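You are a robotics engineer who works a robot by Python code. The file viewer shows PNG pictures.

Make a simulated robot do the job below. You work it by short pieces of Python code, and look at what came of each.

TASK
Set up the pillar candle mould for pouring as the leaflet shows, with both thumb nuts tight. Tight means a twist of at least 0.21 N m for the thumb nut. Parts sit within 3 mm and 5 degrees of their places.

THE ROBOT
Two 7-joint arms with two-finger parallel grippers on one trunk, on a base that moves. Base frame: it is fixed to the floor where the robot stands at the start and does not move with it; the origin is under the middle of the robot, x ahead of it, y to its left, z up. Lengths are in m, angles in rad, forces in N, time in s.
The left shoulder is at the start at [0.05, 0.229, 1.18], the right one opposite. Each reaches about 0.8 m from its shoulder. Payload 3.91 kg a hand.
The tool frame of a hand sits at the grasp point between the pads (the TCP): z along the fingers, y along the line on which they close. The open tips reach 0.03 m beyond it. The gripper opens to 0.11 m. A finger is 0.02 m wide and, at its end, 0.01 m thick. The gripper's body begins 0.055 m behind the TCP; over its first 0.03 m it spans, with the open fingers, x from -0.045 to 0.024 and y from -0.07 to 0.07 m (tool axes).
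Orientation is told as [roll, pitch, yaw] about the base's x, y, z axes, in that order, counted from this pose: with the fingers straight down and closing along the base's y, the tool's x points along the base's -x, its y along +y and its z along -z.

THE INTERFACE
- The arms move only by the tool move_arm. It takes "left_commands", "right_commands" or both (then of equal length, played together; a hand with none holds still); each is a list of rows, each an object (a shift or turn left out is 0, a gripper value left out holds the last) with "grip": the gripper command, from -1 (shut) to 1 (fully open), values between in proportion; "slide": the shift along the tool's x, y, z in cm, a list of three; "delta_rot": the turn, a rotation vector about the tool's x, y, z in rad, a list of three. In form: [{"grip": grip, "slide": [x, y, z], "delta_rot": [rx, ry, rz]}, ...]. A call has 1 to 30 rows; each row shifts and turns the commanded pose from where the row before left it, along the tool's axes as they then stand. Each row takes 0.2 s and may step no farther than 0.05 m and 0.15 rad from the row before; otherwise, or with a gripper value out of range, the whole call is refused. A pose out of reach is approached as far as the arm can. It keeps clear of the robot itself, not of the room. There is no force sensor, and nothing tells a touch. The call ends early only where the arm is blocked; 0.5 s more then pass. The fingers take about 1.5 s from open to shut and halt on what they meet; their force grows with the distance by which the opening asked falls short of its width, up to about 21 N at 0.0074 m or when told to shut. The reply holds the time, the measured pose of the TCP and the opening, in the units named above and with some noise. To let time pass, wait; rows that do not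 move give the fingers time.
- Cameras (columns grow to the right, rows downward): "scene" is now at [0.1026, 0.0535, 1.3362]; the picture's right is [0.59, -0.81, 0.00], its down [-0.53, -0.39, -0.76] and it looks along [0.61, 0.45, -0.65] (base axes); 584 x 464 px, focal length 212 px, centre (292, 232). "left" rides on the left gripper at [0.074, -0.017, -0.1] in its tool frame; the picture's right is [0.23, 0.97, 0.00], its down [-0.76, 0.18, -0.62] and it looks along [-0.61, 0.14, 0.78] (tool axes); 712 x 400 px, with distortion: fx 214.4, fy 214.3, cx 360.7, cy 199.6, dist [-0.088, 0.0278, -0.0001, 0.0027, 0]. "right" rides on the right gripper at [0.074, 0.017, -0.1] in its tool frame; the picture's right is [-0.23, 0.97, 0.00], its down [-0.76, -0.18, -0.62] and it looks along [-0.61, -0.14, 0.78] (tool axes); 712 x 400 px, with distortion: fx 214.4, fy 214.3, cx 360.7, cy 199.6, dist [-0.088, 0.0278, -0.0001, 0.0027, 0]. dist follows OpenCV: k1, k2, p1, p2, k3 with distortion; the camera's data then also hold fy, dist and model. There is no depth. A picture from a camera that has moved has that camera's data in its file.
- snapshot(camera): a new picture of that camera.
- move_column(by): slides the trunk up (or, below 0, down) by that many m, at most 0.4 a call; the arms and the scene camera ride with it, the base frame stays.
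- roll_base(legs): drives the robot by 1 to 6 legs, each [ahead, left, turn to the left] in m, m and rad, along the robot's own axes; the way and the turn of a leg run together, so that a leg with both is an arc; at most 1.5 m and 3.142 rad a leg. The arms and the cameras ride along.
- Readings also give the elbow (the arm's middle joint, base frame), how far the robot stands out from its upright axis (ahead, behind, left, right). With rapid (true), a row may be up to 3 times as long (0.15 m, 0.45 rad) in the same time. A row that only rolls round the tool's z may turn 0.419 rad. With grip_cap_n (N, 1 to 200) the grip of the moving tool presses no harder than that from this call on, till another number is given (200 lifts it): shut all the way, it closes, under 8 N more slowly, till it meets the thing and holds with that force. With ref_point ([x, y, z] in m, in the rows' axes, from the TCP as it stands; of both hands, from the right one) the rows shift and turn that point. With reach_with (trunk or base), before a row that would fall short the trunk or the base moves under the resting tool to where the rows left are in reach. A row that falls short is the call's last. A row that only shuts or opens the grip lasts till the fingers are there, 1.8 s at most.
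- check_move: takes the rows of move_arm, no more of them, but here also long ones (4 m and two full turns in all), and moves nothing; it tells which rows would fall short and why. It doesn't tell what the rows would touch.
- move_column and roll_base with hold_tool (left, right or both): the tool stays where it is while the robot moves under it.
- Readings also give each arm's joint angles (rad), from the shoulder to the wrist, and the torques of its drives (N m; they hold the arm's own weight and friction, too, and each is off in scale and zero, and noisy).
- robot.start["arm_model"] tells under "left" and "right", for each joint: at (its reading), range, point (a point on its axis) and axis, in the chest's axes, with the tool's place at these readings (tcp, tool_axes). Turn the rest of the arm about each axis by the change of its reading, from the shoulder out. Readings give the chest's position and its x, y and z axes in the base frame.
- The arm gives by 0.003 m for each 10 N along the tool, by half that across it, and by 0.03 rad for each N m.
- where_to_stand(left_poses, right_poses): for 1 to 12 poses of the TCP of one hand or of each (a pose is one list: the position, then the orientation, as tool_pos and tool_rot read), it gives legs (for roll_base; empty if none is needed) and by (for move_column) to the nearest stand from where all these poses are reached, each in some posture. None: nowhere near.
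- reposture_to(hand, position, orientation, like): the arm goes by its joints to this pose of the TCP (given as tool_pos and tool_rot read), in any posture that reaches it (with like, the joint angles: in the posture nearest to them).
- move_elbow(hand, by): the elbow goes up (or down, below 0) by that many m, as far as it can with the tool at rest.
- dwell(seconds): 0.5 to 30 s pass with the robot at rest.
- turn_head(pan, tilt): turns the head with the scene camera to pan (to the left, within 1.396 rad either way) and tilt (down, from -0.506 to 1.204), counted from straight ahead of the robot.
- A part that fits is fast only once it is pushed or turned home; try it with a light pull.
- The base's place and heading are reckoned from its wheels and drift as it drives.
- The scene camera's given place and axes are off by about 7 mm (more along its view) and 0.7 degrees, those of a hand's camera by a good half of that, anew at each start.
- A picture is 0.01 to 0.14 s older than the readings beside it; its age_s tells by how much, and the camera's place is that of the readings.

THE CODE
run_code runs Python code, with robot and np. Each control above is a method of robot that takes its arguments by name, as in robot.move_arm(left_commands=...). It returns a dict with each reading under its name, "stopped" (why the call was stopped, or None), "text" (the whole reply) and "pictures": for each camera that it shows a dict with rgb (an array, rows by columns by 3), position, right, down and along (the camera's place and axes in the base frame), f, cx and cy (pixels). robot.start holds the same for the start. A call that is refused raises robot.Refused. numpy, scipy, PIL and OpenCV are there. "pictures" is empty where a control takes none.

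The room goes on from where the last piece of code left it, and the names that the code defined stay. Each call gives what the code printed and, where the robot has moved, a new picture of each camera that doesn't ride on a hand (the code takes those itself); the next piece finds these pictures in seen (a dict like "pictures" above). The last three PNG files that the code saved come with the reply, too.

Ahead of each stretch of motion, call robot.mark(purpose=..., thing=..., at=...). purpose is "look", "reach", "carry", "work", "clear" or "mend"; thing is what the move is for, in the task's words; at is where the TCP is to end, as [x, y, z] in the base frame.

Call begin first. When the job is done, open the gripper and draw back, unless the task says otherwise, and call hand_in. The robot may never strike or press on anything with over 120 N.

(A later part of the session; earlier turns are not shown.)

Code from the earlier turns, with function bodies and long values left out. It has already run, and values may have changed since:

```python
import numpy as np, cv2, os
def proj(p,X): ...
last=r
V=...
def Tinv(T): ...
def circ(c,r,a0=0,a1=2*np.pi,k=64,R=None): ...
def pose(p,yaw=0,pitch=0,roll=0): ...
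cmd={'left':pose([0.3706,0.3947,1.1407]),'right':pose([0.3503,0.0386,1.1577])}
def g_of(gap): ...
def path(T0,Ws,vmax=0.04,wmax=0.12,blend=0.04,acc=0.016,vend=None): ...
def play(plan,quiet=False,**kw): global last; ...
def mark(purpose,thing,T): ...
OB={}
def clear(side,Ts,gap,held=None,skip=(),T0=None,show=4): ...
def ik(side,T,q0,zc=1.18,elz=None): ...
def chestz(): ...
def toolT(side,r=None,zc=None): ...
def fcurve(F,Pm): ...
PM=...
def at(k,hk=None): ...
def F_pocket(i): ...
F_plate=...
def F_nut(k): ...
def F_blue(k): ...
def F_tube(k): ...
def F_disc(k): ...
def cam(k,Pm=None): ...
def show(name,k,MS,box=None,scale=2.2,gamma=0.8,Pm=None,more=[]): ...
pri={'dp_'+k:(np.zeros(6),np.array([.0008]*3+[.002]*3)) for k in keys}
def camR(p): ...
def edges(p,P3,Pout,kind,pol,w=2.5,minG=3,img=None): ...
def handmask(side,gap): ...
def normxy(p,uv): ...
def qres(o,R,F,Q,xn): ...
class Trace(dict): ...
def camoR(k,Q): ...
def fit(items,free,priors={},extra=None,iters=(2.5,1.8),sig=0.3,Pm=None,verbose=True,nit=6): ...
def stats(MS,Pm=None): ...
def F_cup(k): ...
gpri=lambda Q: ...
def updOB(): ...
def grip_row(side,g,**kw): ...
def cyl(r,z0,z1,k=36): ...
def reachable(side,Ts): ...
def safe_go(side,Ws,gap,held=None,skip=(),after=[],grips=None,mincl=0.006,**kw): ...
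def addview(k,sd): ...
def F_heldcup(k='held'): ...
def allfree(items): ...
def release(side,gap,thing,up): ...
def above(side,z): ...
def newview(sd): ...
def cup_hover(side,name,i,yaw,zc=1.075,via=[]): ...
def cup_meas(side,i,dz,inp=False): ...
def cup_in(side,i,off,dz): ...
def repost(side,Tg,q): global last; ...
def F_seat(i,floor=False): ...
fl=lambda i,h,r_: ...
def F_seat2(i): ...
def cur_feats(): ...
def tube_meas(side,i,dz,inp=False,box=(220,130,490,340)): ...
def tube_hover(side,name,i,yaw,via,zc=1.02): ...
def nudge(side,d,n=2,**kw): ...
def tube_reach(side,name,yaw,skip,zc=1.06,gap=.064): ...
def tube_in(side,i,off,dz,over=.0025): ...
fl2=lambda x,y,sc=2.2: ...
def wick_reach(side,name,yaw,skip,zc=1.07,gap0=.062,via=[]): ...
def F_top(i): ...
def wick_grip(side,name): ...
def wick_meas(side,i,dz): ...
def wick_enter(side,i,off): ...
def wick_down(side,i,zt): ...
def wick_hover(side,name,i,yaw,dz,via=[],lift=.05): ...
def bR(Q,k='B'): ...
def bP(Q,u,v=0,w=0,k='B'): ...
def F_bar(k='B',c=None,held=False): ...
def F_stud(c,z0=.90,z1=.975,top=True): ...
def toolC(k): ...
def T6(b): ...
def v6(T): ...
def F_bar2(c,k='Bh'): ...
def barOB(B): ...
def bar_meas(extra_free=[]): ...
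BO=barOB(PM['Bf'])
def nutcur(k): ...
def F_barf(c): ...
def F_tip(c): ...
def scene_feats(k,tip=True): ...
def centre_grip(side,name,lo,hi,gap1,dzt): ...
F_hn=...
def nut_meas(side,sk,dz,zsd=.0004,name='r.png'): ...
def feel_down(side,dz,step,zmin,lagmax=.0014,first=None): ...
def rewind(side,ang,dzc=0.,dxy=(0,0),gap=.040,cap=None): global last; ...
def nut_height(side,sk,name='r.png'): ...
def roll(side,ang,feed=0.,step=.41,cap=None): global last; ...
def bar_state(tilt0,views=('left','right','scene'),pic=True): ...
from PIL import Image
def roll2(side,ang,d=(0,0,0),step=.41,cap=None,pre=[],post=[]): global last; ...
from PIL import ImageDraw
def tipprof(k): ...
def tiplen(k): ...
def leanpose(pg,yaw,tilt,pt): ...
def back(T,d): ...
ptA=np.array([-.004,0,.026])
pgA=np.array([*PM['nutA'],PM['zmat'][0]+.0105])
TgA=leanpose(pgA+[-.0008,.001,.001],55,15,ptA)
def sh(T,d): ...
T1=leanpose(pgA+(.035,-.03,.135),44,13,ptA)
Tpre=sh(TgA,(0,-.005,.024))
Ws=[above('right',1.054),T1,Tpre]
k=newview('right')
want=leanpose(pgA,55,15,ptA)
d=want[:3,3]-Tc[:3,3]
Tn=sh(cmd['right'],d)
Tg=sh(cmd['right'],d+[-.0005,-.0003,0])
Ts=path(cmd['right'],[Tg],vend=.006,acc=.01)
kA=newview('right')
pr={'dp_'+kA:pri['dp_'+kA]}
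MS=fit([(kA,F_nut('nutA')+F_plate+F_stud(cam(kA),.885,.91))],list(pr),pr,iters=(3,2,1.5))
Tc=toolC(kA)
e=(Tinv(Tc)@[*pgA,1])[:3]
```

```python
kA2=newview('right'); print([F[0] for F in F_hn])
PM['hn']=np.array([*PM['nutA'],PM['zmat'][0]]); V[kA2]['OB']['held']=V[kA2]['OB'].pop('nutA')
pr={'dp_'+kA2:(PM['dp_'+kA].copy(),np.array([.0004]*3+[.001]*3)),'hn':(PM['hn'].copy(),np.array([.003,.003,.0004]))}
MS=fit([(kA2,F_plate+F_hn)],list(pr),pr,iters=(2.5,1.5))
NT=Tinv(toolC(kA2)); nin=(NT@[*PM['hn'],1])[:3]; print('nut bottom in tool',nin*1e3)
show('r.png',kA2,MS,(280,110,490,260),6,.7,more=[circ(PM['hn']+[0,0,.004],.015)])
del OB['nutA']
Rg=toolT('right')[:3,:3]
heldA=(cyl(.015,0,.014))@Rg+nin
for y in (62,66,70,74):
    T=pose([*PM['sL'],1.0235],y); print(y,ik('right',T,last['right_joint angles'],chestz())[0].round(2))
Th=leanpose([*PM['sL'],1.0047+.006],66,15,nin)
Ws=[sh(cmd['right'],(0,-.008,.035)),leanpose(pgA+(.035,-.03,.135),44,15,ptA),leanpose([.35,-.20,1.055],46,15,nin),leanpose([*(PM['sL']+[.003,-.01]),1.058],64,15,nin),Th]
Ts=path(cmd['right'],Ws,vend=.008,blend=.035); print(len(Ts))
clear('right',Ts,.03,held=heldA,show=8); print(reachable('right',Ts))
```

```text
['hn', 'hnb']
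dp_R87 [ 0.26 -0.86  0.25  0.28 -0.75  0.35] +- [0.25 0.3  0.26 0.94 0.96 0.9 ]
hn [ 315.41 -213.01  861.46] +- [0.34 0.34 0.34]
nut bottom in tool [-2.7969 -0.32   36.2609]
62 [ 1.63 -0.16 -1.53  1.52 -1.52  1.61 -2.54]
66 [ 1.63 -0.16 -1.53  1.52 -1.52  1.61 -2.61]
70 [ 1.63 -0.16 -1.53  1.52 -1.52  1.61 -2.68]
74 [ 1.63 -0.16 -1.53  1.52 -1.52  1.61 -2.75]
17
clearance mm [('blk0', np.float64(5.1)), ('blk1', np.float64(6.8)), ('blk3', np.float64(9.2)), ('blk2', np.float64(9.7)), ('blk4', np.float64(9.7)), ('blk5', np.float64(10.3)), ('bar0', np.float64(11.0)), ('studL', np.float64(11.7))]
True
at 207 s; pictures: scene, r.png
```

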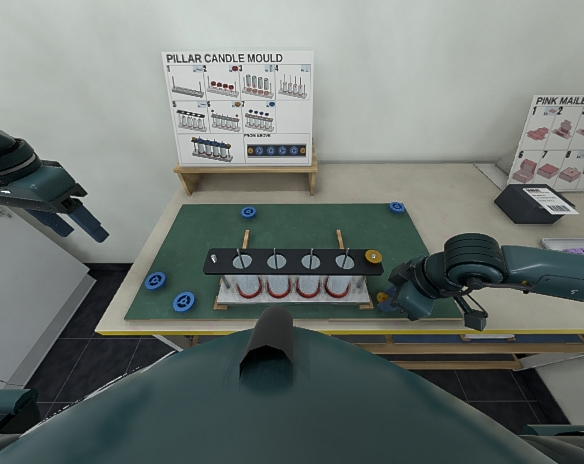

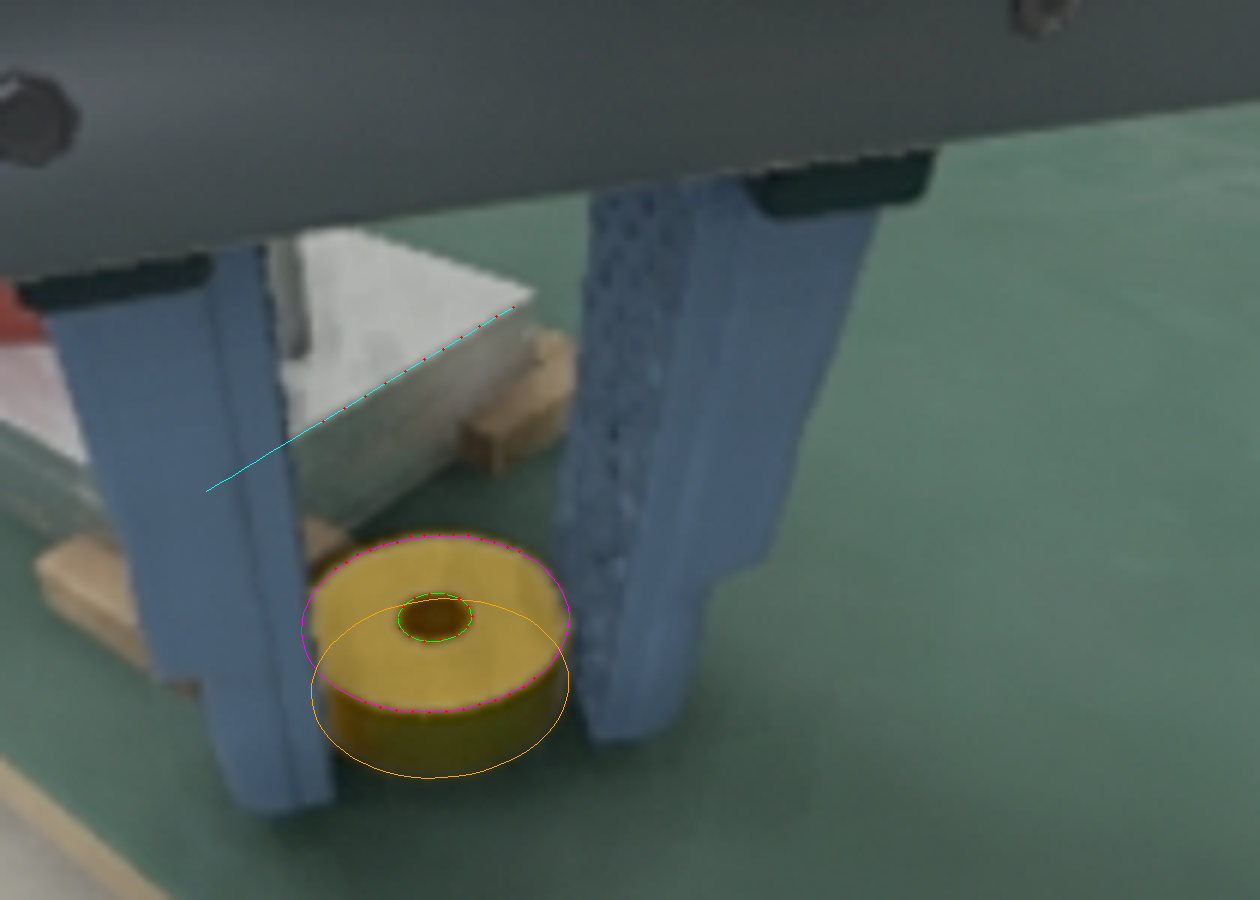

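```python
Th=leanpose([*(PM['sL']+[-.0005,.0008]),1.0047+.007],74,15,nin)
Ws=[sh(cmd['right'],(0,-.008,.035)),leanpose(pgA+(.035,-.03,.135),44,15,ptA),leanpose([.35,-.20,1.055],46,15,nin),leanpose([*(PM['sL']+[.003,-.006]),1.06],71,15,nin),Th]
mark('carry','thumb nut',sh(Th,(0,0,-.02)))
safe_go('right',Ws,.03,held=heldA,mincl=.004,vend=.008,blend=.035)
def nut_meas2(side,sk,nin,name='r.png',zsd=.0004):
    k=newview(side); T=V[k]['Tfk']; PM['hn']=(T@[*nin,1])[:3]; V[k]['OB']['held']=(*PM['hn'][:2],.015,PM['hn'][2],PM['hn'][2]+.014)
    pr={'dp_'+k:pri['dp_'+k],'hn':(PM['hn'].copy(),np.array([.003,.003,zsd])),'Bf':(PM['Bf'].copy(),np.array([.0005,.0005,.002,.01,.003,.002]))}
    MS=fit([(k,scene_feats(k,False)+F_hn)],list(pr),pr,iters=(2.5,1.5))
    off=np.array([*PM[sk],1.0047])-PM['hn']; print('stud tip - nut bottom mm',off*1e3,'nut in tool',(Tinv(toolC(k))@[*PM['hn'],1])[:3]*1e3); show(name,k,MS,(230,140,480,350),5.5,0.7,more=[circ([*PM[sk],z],.004) for z in(.992,1.0025)]); return off,k
off,kh=nut_meas2('right','sL',nin)
```

```text
clearance mm [('blk0', np.float64(5.2)), ('blk1', np.float64(6.8)), ('blk3', np.float64(9.2)), ('blk2', np.float64(9.7))]
right t 211.1 cmd [0.336  0.1283 1.046 ] [  0. -15.  74.] | meas [ 0.3 -1.5 -0.6] [1. 3. 2.] | fk [ 0.2 -0.9 -0.5] [2. 3. 1.] zc 1.1806 
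   gap 0.0281 q [1.717, 0.026, -1.546, 1.768, -1.536, 1.332, -2.676] tau [10.57, 0.27, 7.9, 0.8, -0.17, -0.3, 0.05]
dp_R88 [-0.11 -0.74 -0.09  0.16  1.94  0.9 ] +- [0.29 0.38 0.4  1.43 1.1  0.83]
hn [ 339.42  138.22 1011.09] +- [0.32 0.48 0.35]
Bf [340.82 -11.32 988.31  24.29  -2.09   7.86] +- [0.22 0.24 0.57 4.26 2.73 1.6 ]
stud tip - nut bottom mm [ 0.7223  0.7945 -6.3895] nut in tool [-2.7336 -0.4354 36.239 ]
at 211 s; pictures: scene, r.png
```

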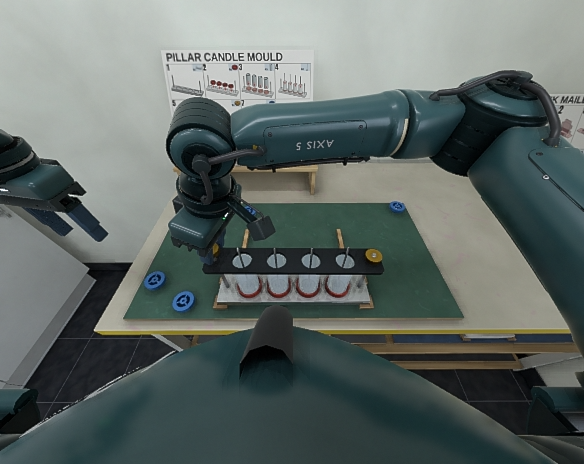

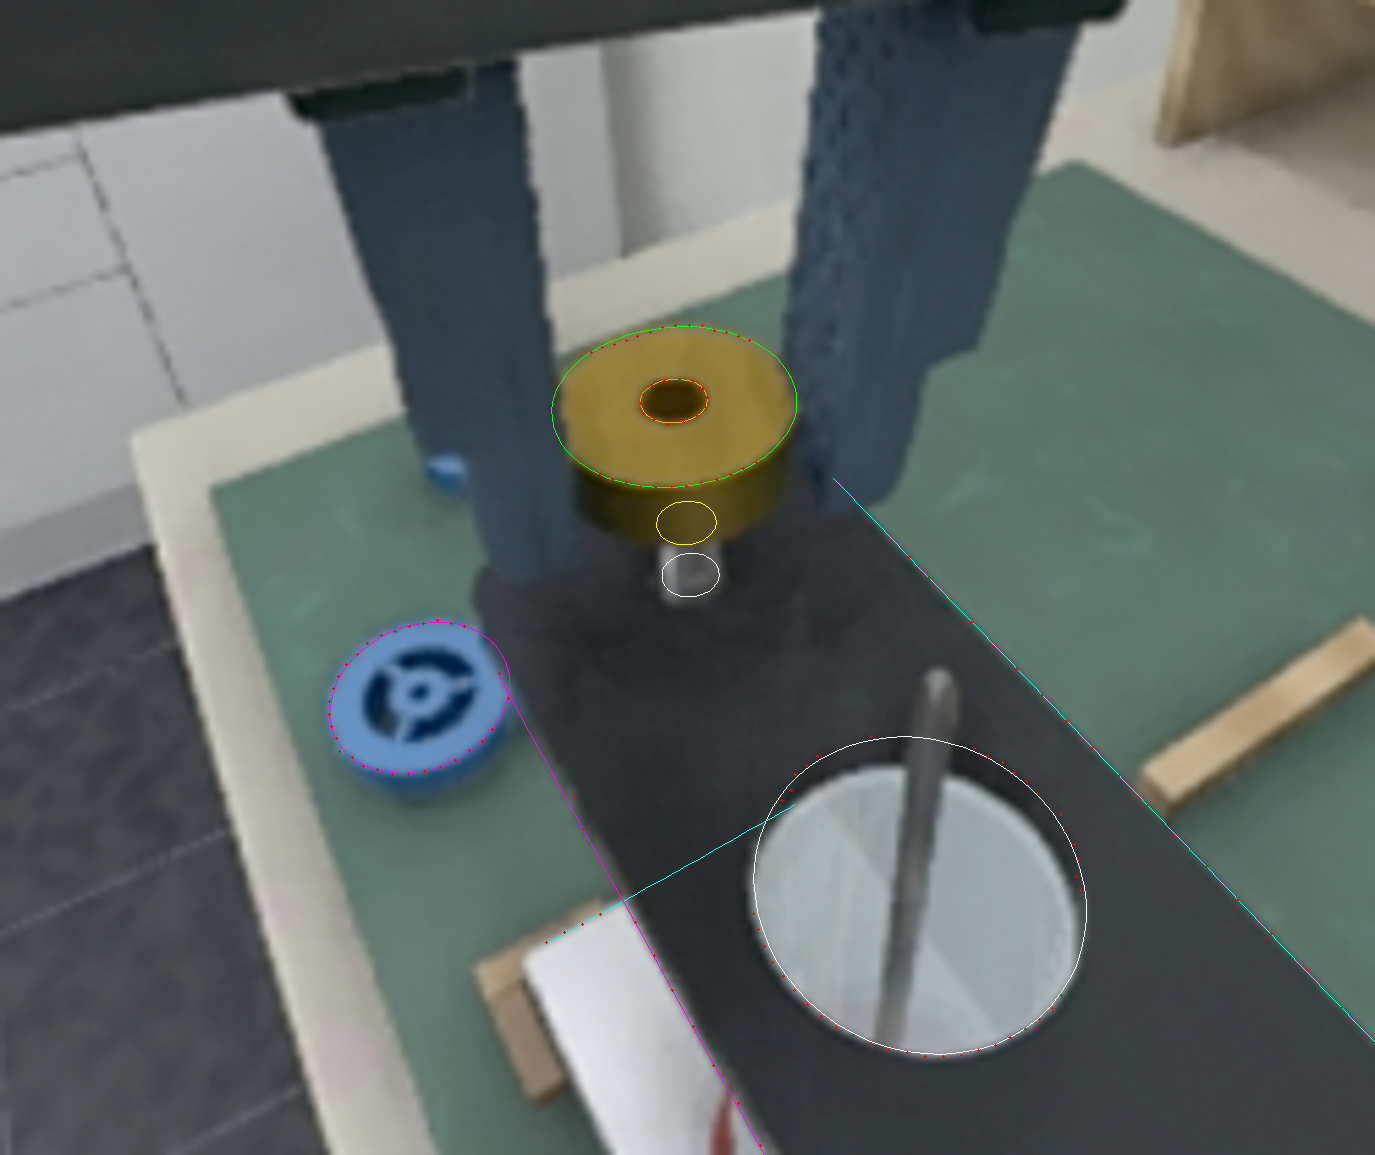

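```python
kl=newview('left'); V[kl]['OB']['held']=(*PM['hn'][:2],.015,PM['hn'][2],PM['hn'][2]+.014)
pr={'dp_'+kl:pri['dp_'+kl]}
T=toolT('right'); V[kl]['OB']['br']=(T[0,3],T[1,3]-.02,.07,T[2,3]+.05,T[2,3]+.25)
MS=fit([(kl,scene_feats(kl,True))],list(pr),pr,iters=(2.5,1.5))
print(proj(cam(kl),np.array([[*PM['sL'],1.0047]])))
show('l.png',kl,MS,(540,250,680,380),9,.7,more=[circ([*PM['sL'],1.0047],.003),circ(PM['hn']+[0,0,.014],.015),circ(PM['hn']+[0,0,.004],.015),circ(PM['hn'],.008)])
```

```text
dp_L89 [-1.28  0.19 -0.84 -1.39 -3.02  0.48] +- [0.22 0.18 0.23 0.53 0.66 0.55]
[[ 93.0826 120.1483]]
at 211 s; pictures: l.png
```

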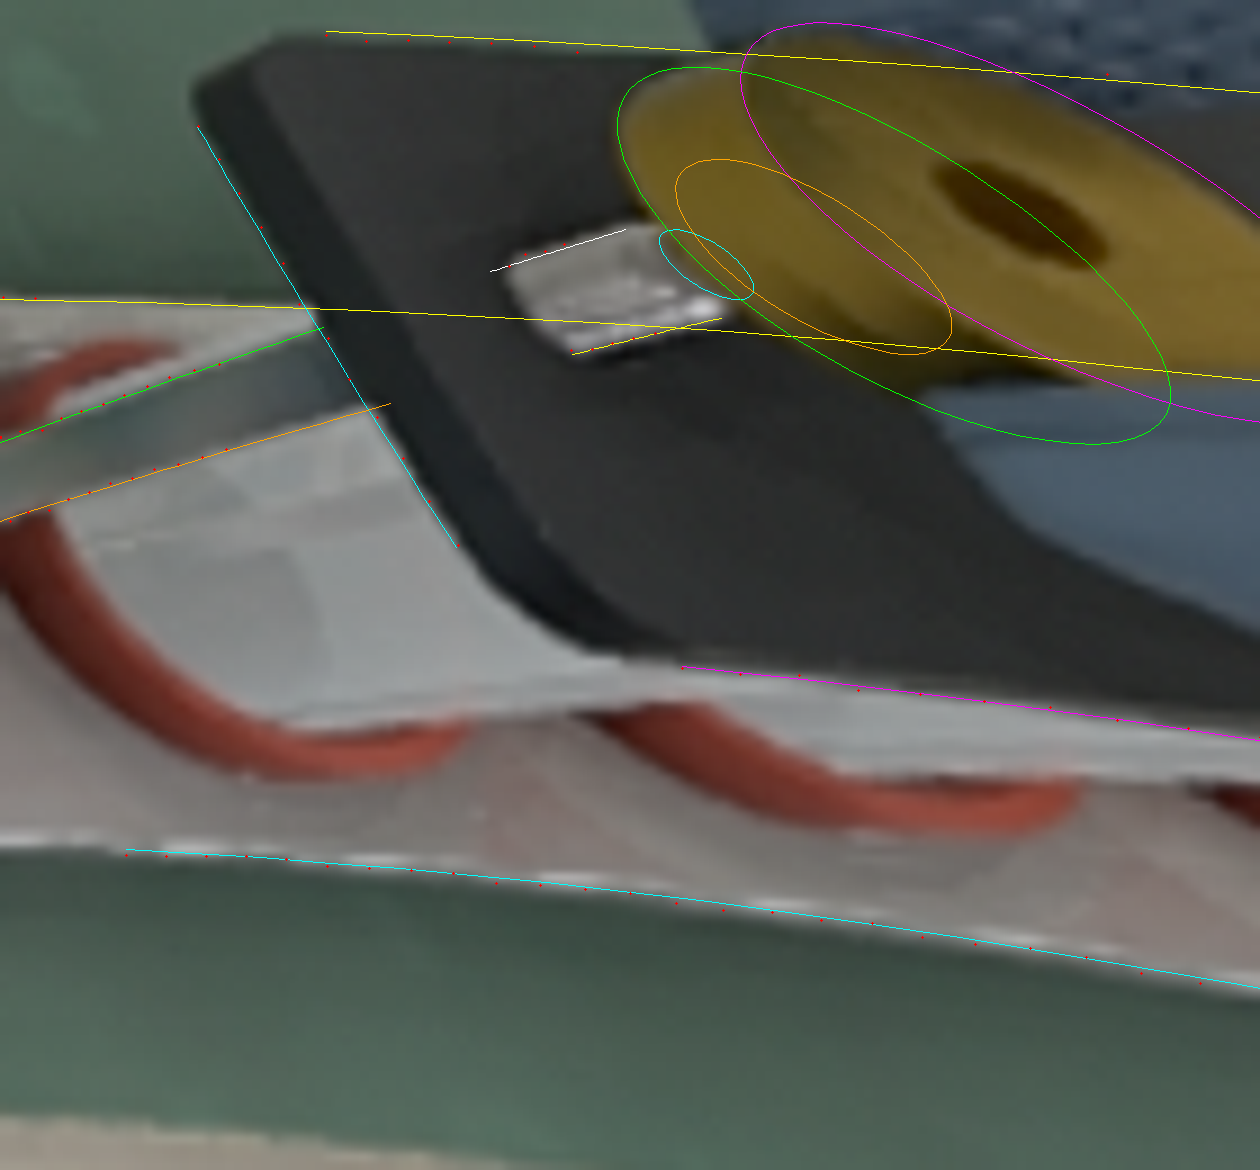

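```python
dzA=toolT('right')[2,3]-PM['hn'][2]; print(dzA)
mark('carry','thumb nut',sh(cmd['right'],(.0006,.0006,-.019)))
def st(side='right',dz=None):
    T=toolT(side); print('t',last['t'],'bottom z %.4f'%(T[2,3]-(dz or dzA)),'err',((T[:3,3]-cmd[side][:3,3])*1e3).round(1),'tau',last[side+'_joint torques']); return T[2,3]-cmd[side][2,3]
T1=sh(cmd['right'],(.0006,.0006,-.004)); play({'right':([T1,sh(T1,(0,0,-.003)),sh(T1,(0,0,-.006))],None)},quiet=True); lag=st()
if lag<.0008:
    nudge('right',(0,0,-.008),2,quiet=True); lag=st()
ks=bar_state(0.02,views=('left','scene'))
k=newview('right'); Image.fromarray(V[k]['rgb'][120:240,270:450]).resize((1080,720),Image.LANCZOS).save('r.png')
```

```text
0.034450601022478766
t 211.9 bottom z 1.0004 err [ 0.2 -1.7 -1.2] tau [10.15, -0.38, 7.75, 0.6, -0.21, -0.3, 0.04]
t 212.7 bottom z 0.9936 err [ 0.9 -1.7  0.1] tau [8.92, 0.18, 6.72, 1.03, -0.22, -0.31, -0.02]
Bf [341.17 -11.69 988.63  23.82  -5.97  10.76] plate top at studs L,R: 992.2 985.1
at 213 s; pictures: scene, l.png, s.png, r.png
```

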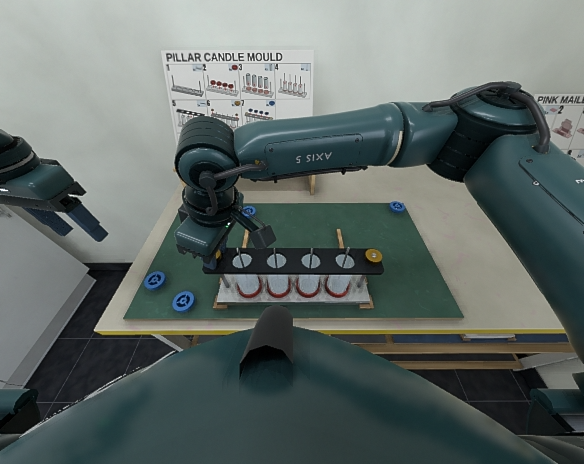

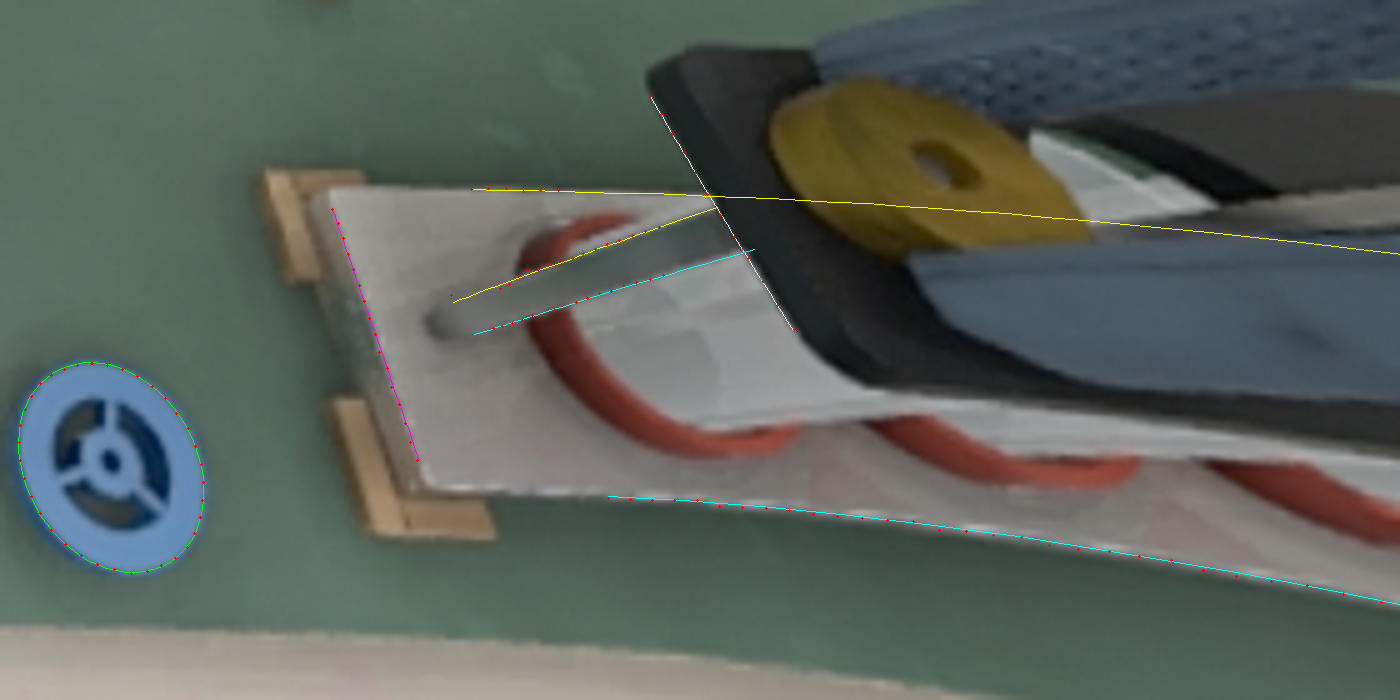

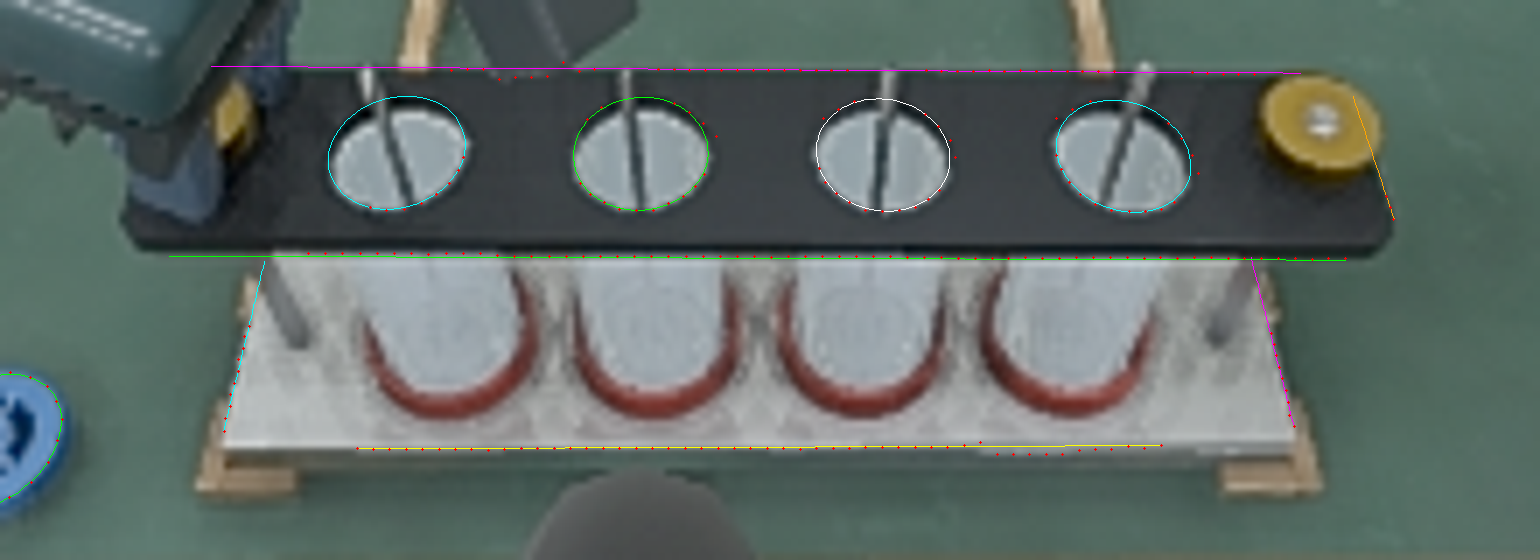

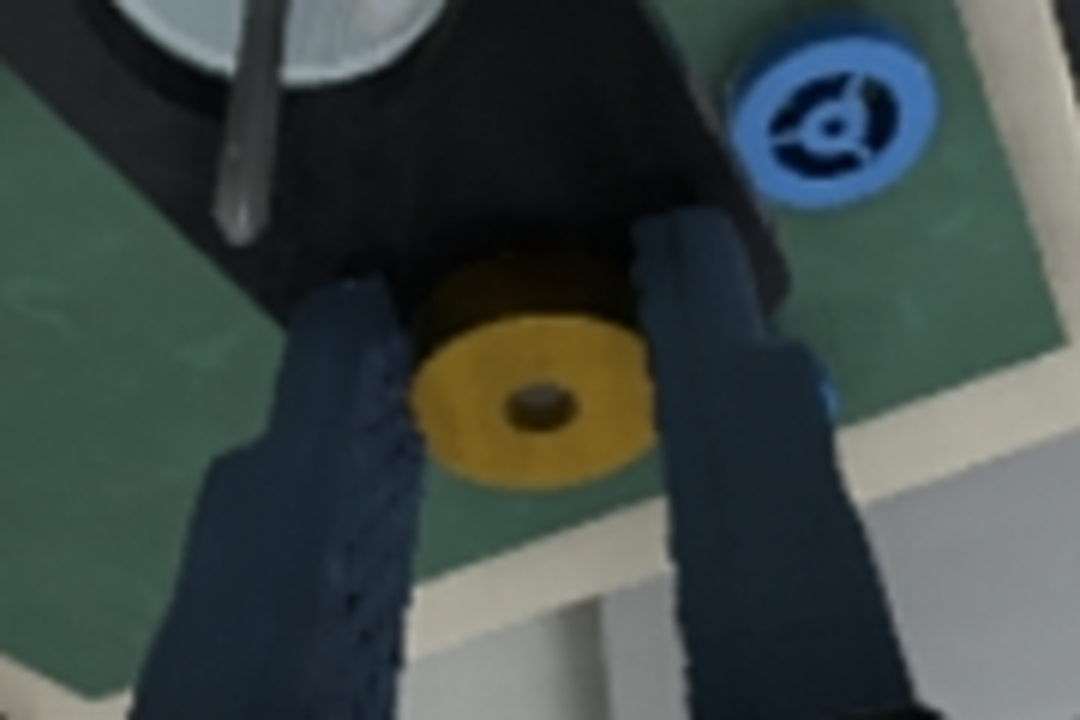

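```python
mark('mend','top plate',sh(cmd['right'],(0,0,-.003)))
for i in range(2):
    nudge('right',(0,0.0003,-.0015),1,quiet=True); lag=st()
ks=bar_state(0.015,views=('left','scene'))
k=newview('right'); Image.fromarray(V[k]['rgb'][120:240,270:450]).resize((1080,720),Image.LANCZOS).save('r.png')
```

```text
t 213.1 bottom z 0.9932 err [ 0.2 -1.6  1.2] tau [8.37, -0.07, 5.86, 1.15, -0.14, -0.24, 0.07]
t 213.4 bottom z 0.9933 err [ 0.1 -1.6  2.8] tau [7.78, -1.48, 5.39, 0.67, -0.18, -0.4, 0.06]
Bf [341.05 -11.72 988.61  23.26  -6.88   9.87] plate top at studs L,R: 992.1 985.1
at 213 s; pictures: scene, l.png, s.png, r.png
```

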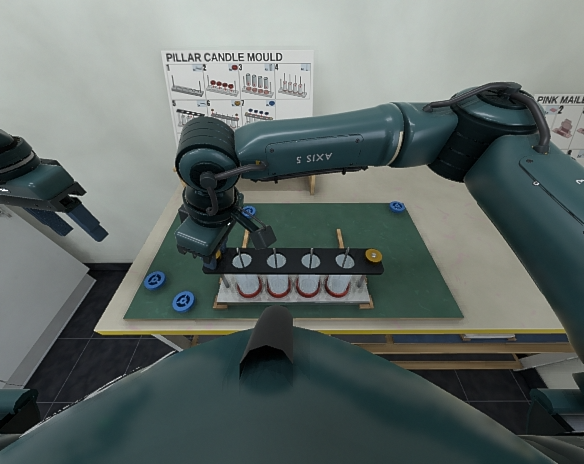

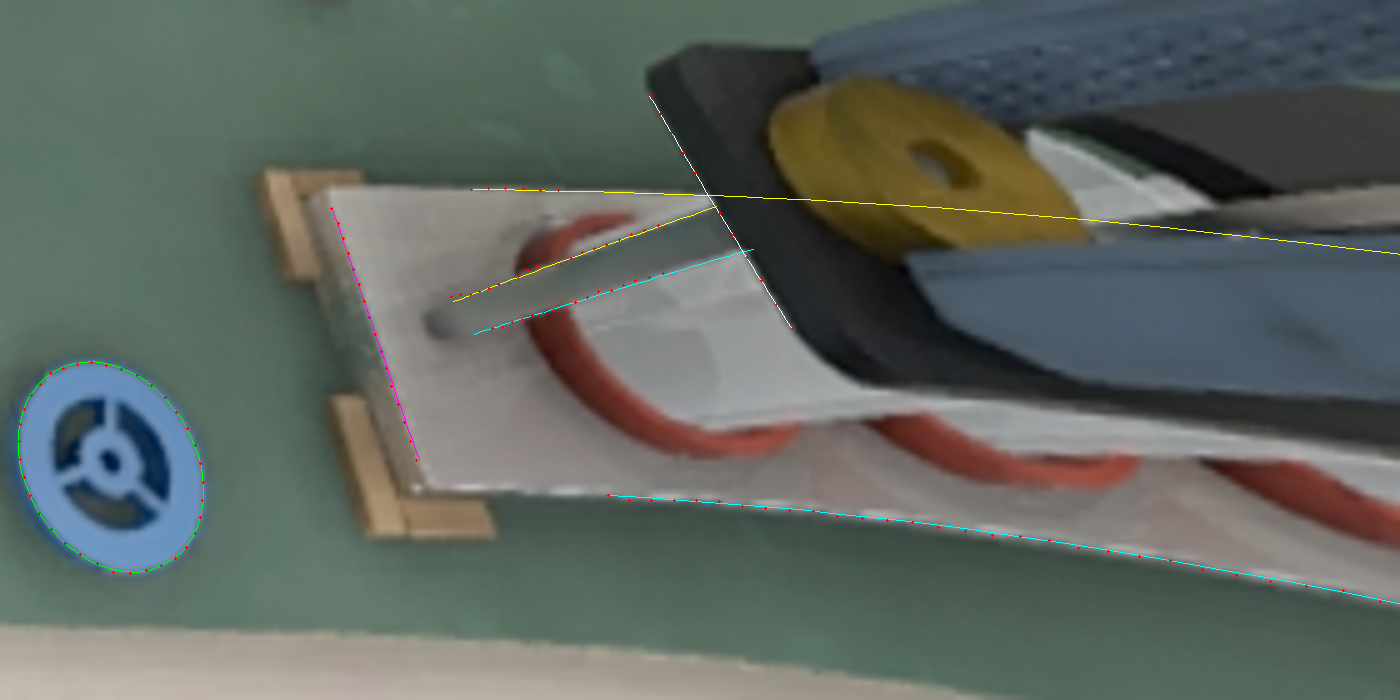

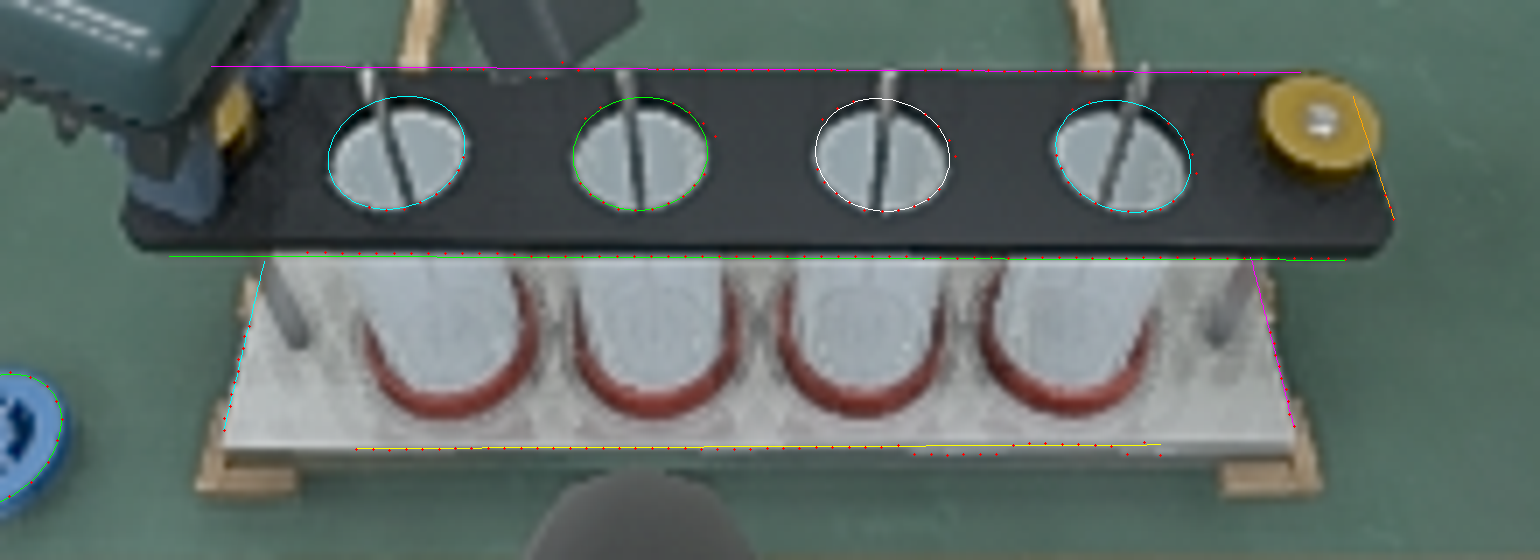

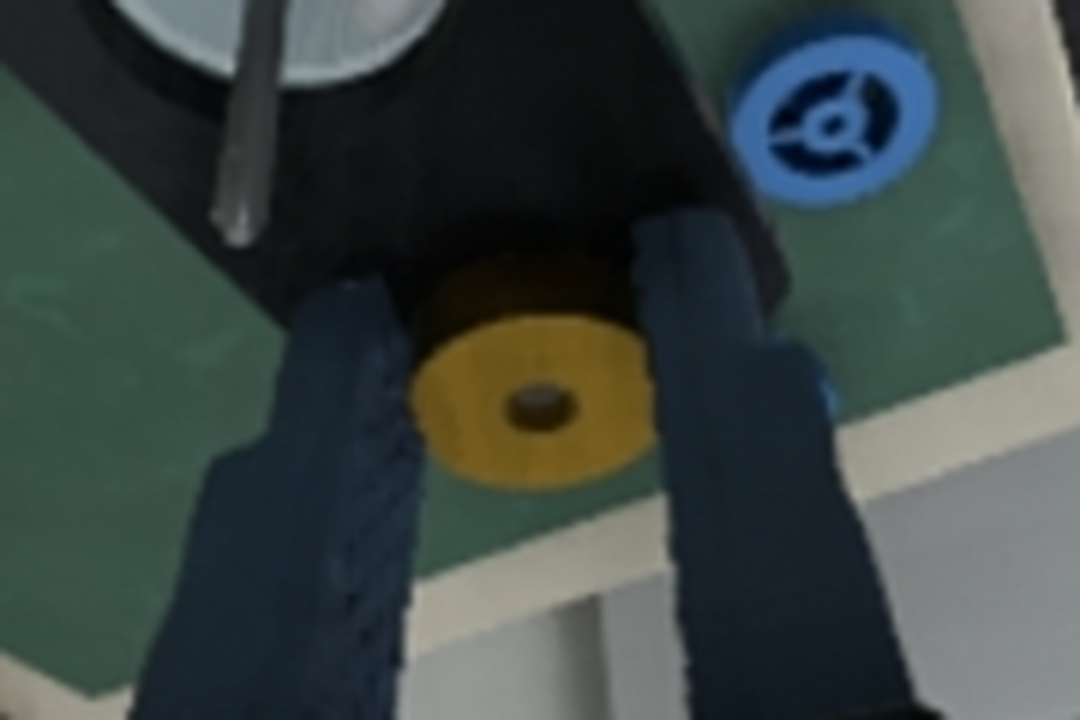

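```python
def crop(k,P,w=22,sc=12,gamma=.55,more=None):
    c=cam(k); u,v=proj(c,np.array([P]))[0]; u0,v0=int(round(u))-w,int(round(v))-w
    I=V[k]['rgb']
    if u0<0 or v0<0 or u0+2*w>I.shape[1] or v0+2*w>I.shape[0]: return None
    A=(255*(I[v0:v0+2*w,u0:u0+2*w]/255.)**gamma).astype('uint8'); im=Image.fromarray(A).resize((2*w*sc,2*w*sc),Image.BICUBIC); d=ImageDraw.Draw(im)
    for C,col in (more or []):
        uv=(proj(c,C)-[u0,v0]+.5)*sc; d.line([tuple(x) for x in uv],fill=col)
    if k[0]!='S': im=im.rotate(180); d=ImageDraw.Draw(im)
    d.text((3,3),k,fill=(255,255,0)); return np.array(im)
def sheet(tiles,name,n=4):
    tiles=[t for t in tiles if t is not None]
    while len(tiles)%n: tiles.append(np.zeros_like(tiles[0]))
    Image.fromarray(np.vstack([np.hstack(tiles[i:i+n]) for i in range(0,len(tiles),n)])).save(name)
import re
num=lambda k:int(re.sub(r'\D','',k) or 0)
kk=[k for k in V if num(k)>=52]; print([(k,np.round(cam(k)['position'],2).tolist()) for k in kk if k[0]!='S'])
sheet([crop(k,[*PM['sL'],.992],w=16,sc=11) for k in kk if k[0]=='L' or k in('R88',) or (k[0]=='R' and num(k)<60)],'l.png')
```

```text
[('L52', [0.32, 0.07, 1.14]), ('R53', [0.23, -0.3, 1.13]), ('L54', [0.32, 0.07, 1.12]), ('R55', [0.23, -0.3, 1.13]), ('L56', [0.32, 0.07, 1.11]), ('R57', [0.23, -0.3, 1.13]), ('L58', [0.28, 0.36, 1.17]), ('L59', [0.28, 0.36, 1.17]), ('R60', [0.23, -0.3, 1.13]), ('R61', [0.23, -0.3, 0.99]), ('R62', [0.29, -0.21, 1.14]), ('R63', [0.29, -0.21, 1.12]), ('R64', [0.33, -0.24, 1.12]), ('R65', [0.33, -0.24, 1.12]), ('R66', [0.33, -0.24, 1.12]), ('R67', [0.33, -0.24, 1.12]), ('R68', [0.33, -0.23, 1.12]), ('L69', [0.28, 0.36, 1.17]), ('R70', [0.33, -0.24, 1.12]), ('L71', [0.28, 0.36, 1.17]), ('R72', [0.33, -0.24, 1.12]), ('L74', [0.28, 0.36, 1.17]), ('R75', [0.37,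 -0.09, 1.12]), ('L77', [0.28, 0.36, 1.17]), ('R78', [0.37, -0.09, 1.12]), ('L80', [0.28, 0.36, 1.17]), ('R81', [0.28, -0.21, 1.12]), ('L83', [0.28, 0.36, 1.17]), ('R85', [0.24, -0.29, 0.99]), ('R86', [0.24, -0.29, 0.97]), ('R87', [0.24, -0.29, 0.97]), ('R88', [0.29, 0.04, 1.12]), ('L89', [0.28, 0.36, 1.17]), ('L90', [0.28, 0.36, 1.17]), ('R92', [0.29, 0.04, 1.1]), ('L93', [0.28, 0.36, 1.17]), ('R95', [0.29, 0.04, 1.1])]
at 213 s; pictures: l.png
```

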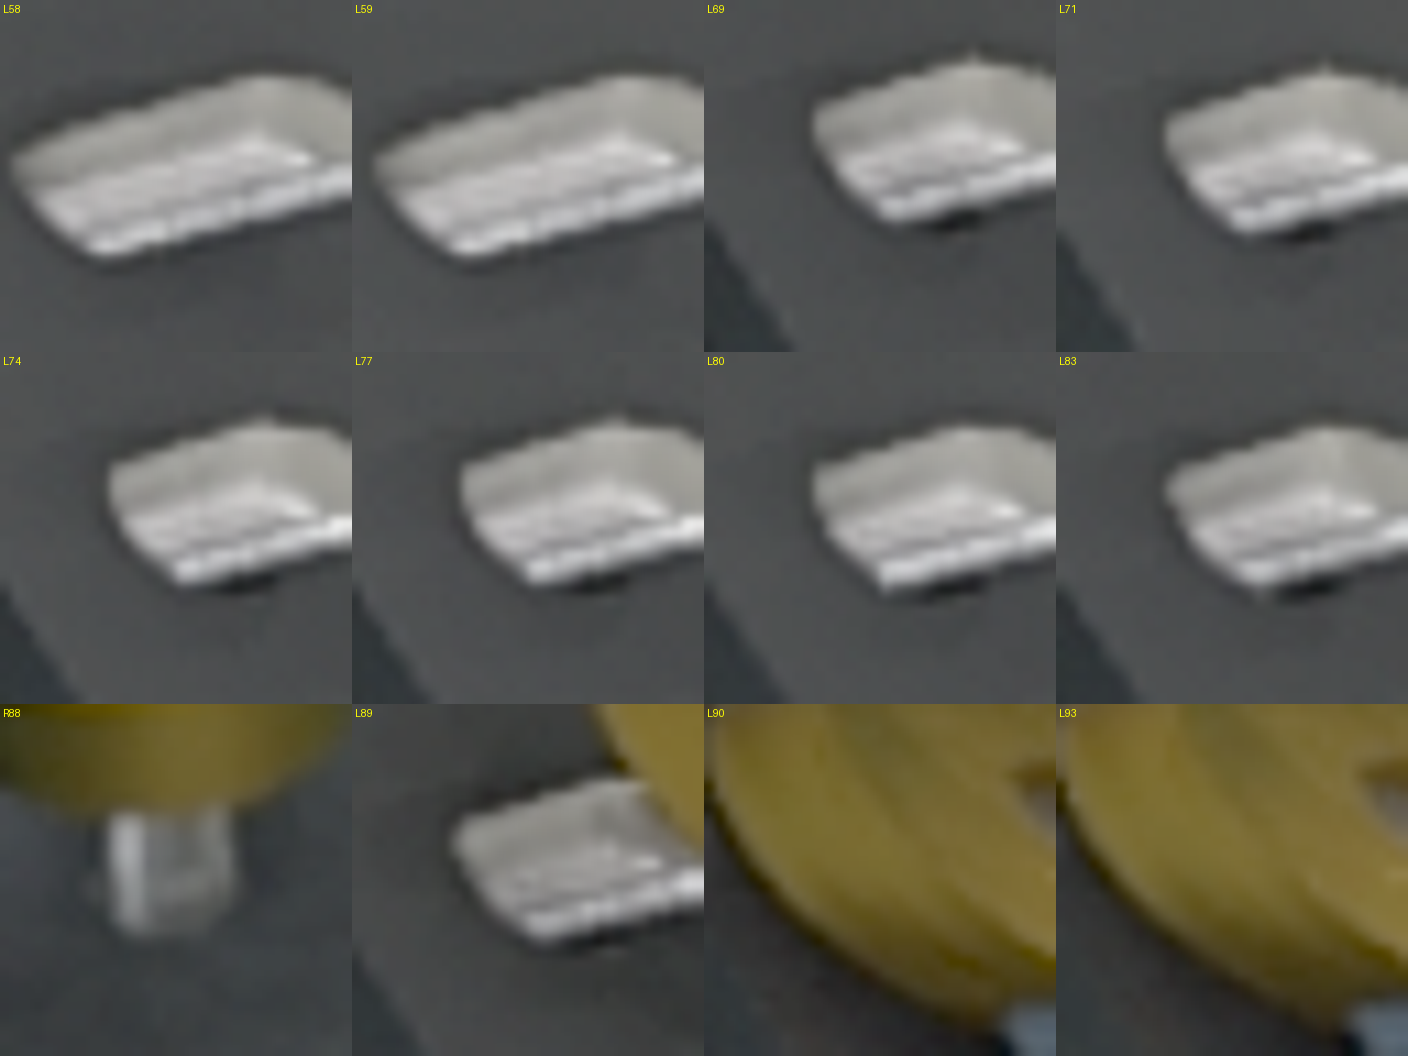

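```python
Tp=pose([PM['sL'][0]-.0002,.1385,1.0172],85)
mark('mend','top plate',Tp)
T0=sh(cmd['right'],(0,0,.004)); Tq=sh(Tp,(0,0,.0135))
Ts=path(T0,[Tq,Tp],blend=.004,acc=.02,vend=.008); print(len(Ts),[np.round(T[:3,3],4).tolist() for T in Ts])
clear('right',Ts,.072,skip=('studL',)+tuple(BO),T0=T0); assert reachable('right',[T0]+Ts)
play({'right':([T0,T0.copy()]+Ts,[None,g_of(.072)]+[None]*len(Ts))})
ks=bar_state(0.02)
k=ks[1]; Image.fromarray(V[k]['rgb'][100:260,240:480]).resize((1200,800),Image.LANCZOS).save('r.png')
Tc=toolC(k); print('tool by camera',Tc[:3,3],'stud L',PM['sL'],'plate hole',bP(PM,.15,k='Bf'))
```

```text
5 [[0.3372, 0.131, 1.0293], [0.3383, 0.134, 1.0298], [0.3394, 0.1369, 1.0304], [0.3399, 0.1385, 1.0244], [0.3399, 0.1385, 1.0172]]
clearance mm [('t0', np.float64(27.6)), ('w0', np.float64(33.8)), ('w1', np.float64(70.0)), ('t1', np.float64(80.3))]
right t 215.9 cmd [0.3399 0.1385 1.0172] [ 0.  0. 85.] | meas [ 0.7 -2.6 -2.1] [-2.  0.  0.] | fk [-0.6 -0.8 -1. ] [-3.  0.  1.] zc 1.1806 
   gap 0.0721 q [1.71, -0.161, -1.618, 1.513, -1.429, 1.513, -2.96] tau [9.88, 0.78, 7.23, 0.91, -0.12, -0.1, 0.06]
Bf [340.88 -11.47 988.43  19.73 -10.66   9.65] plate top at studs L,R: 991.4 985.5
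tool by camera [0.3397 0.137  1.0169] stud L [0.3401 0.139 ] plate hole [0.3394 0.1385 0.9914]
at 216 s; pictures: scene, l.png, s.png, r.png
```

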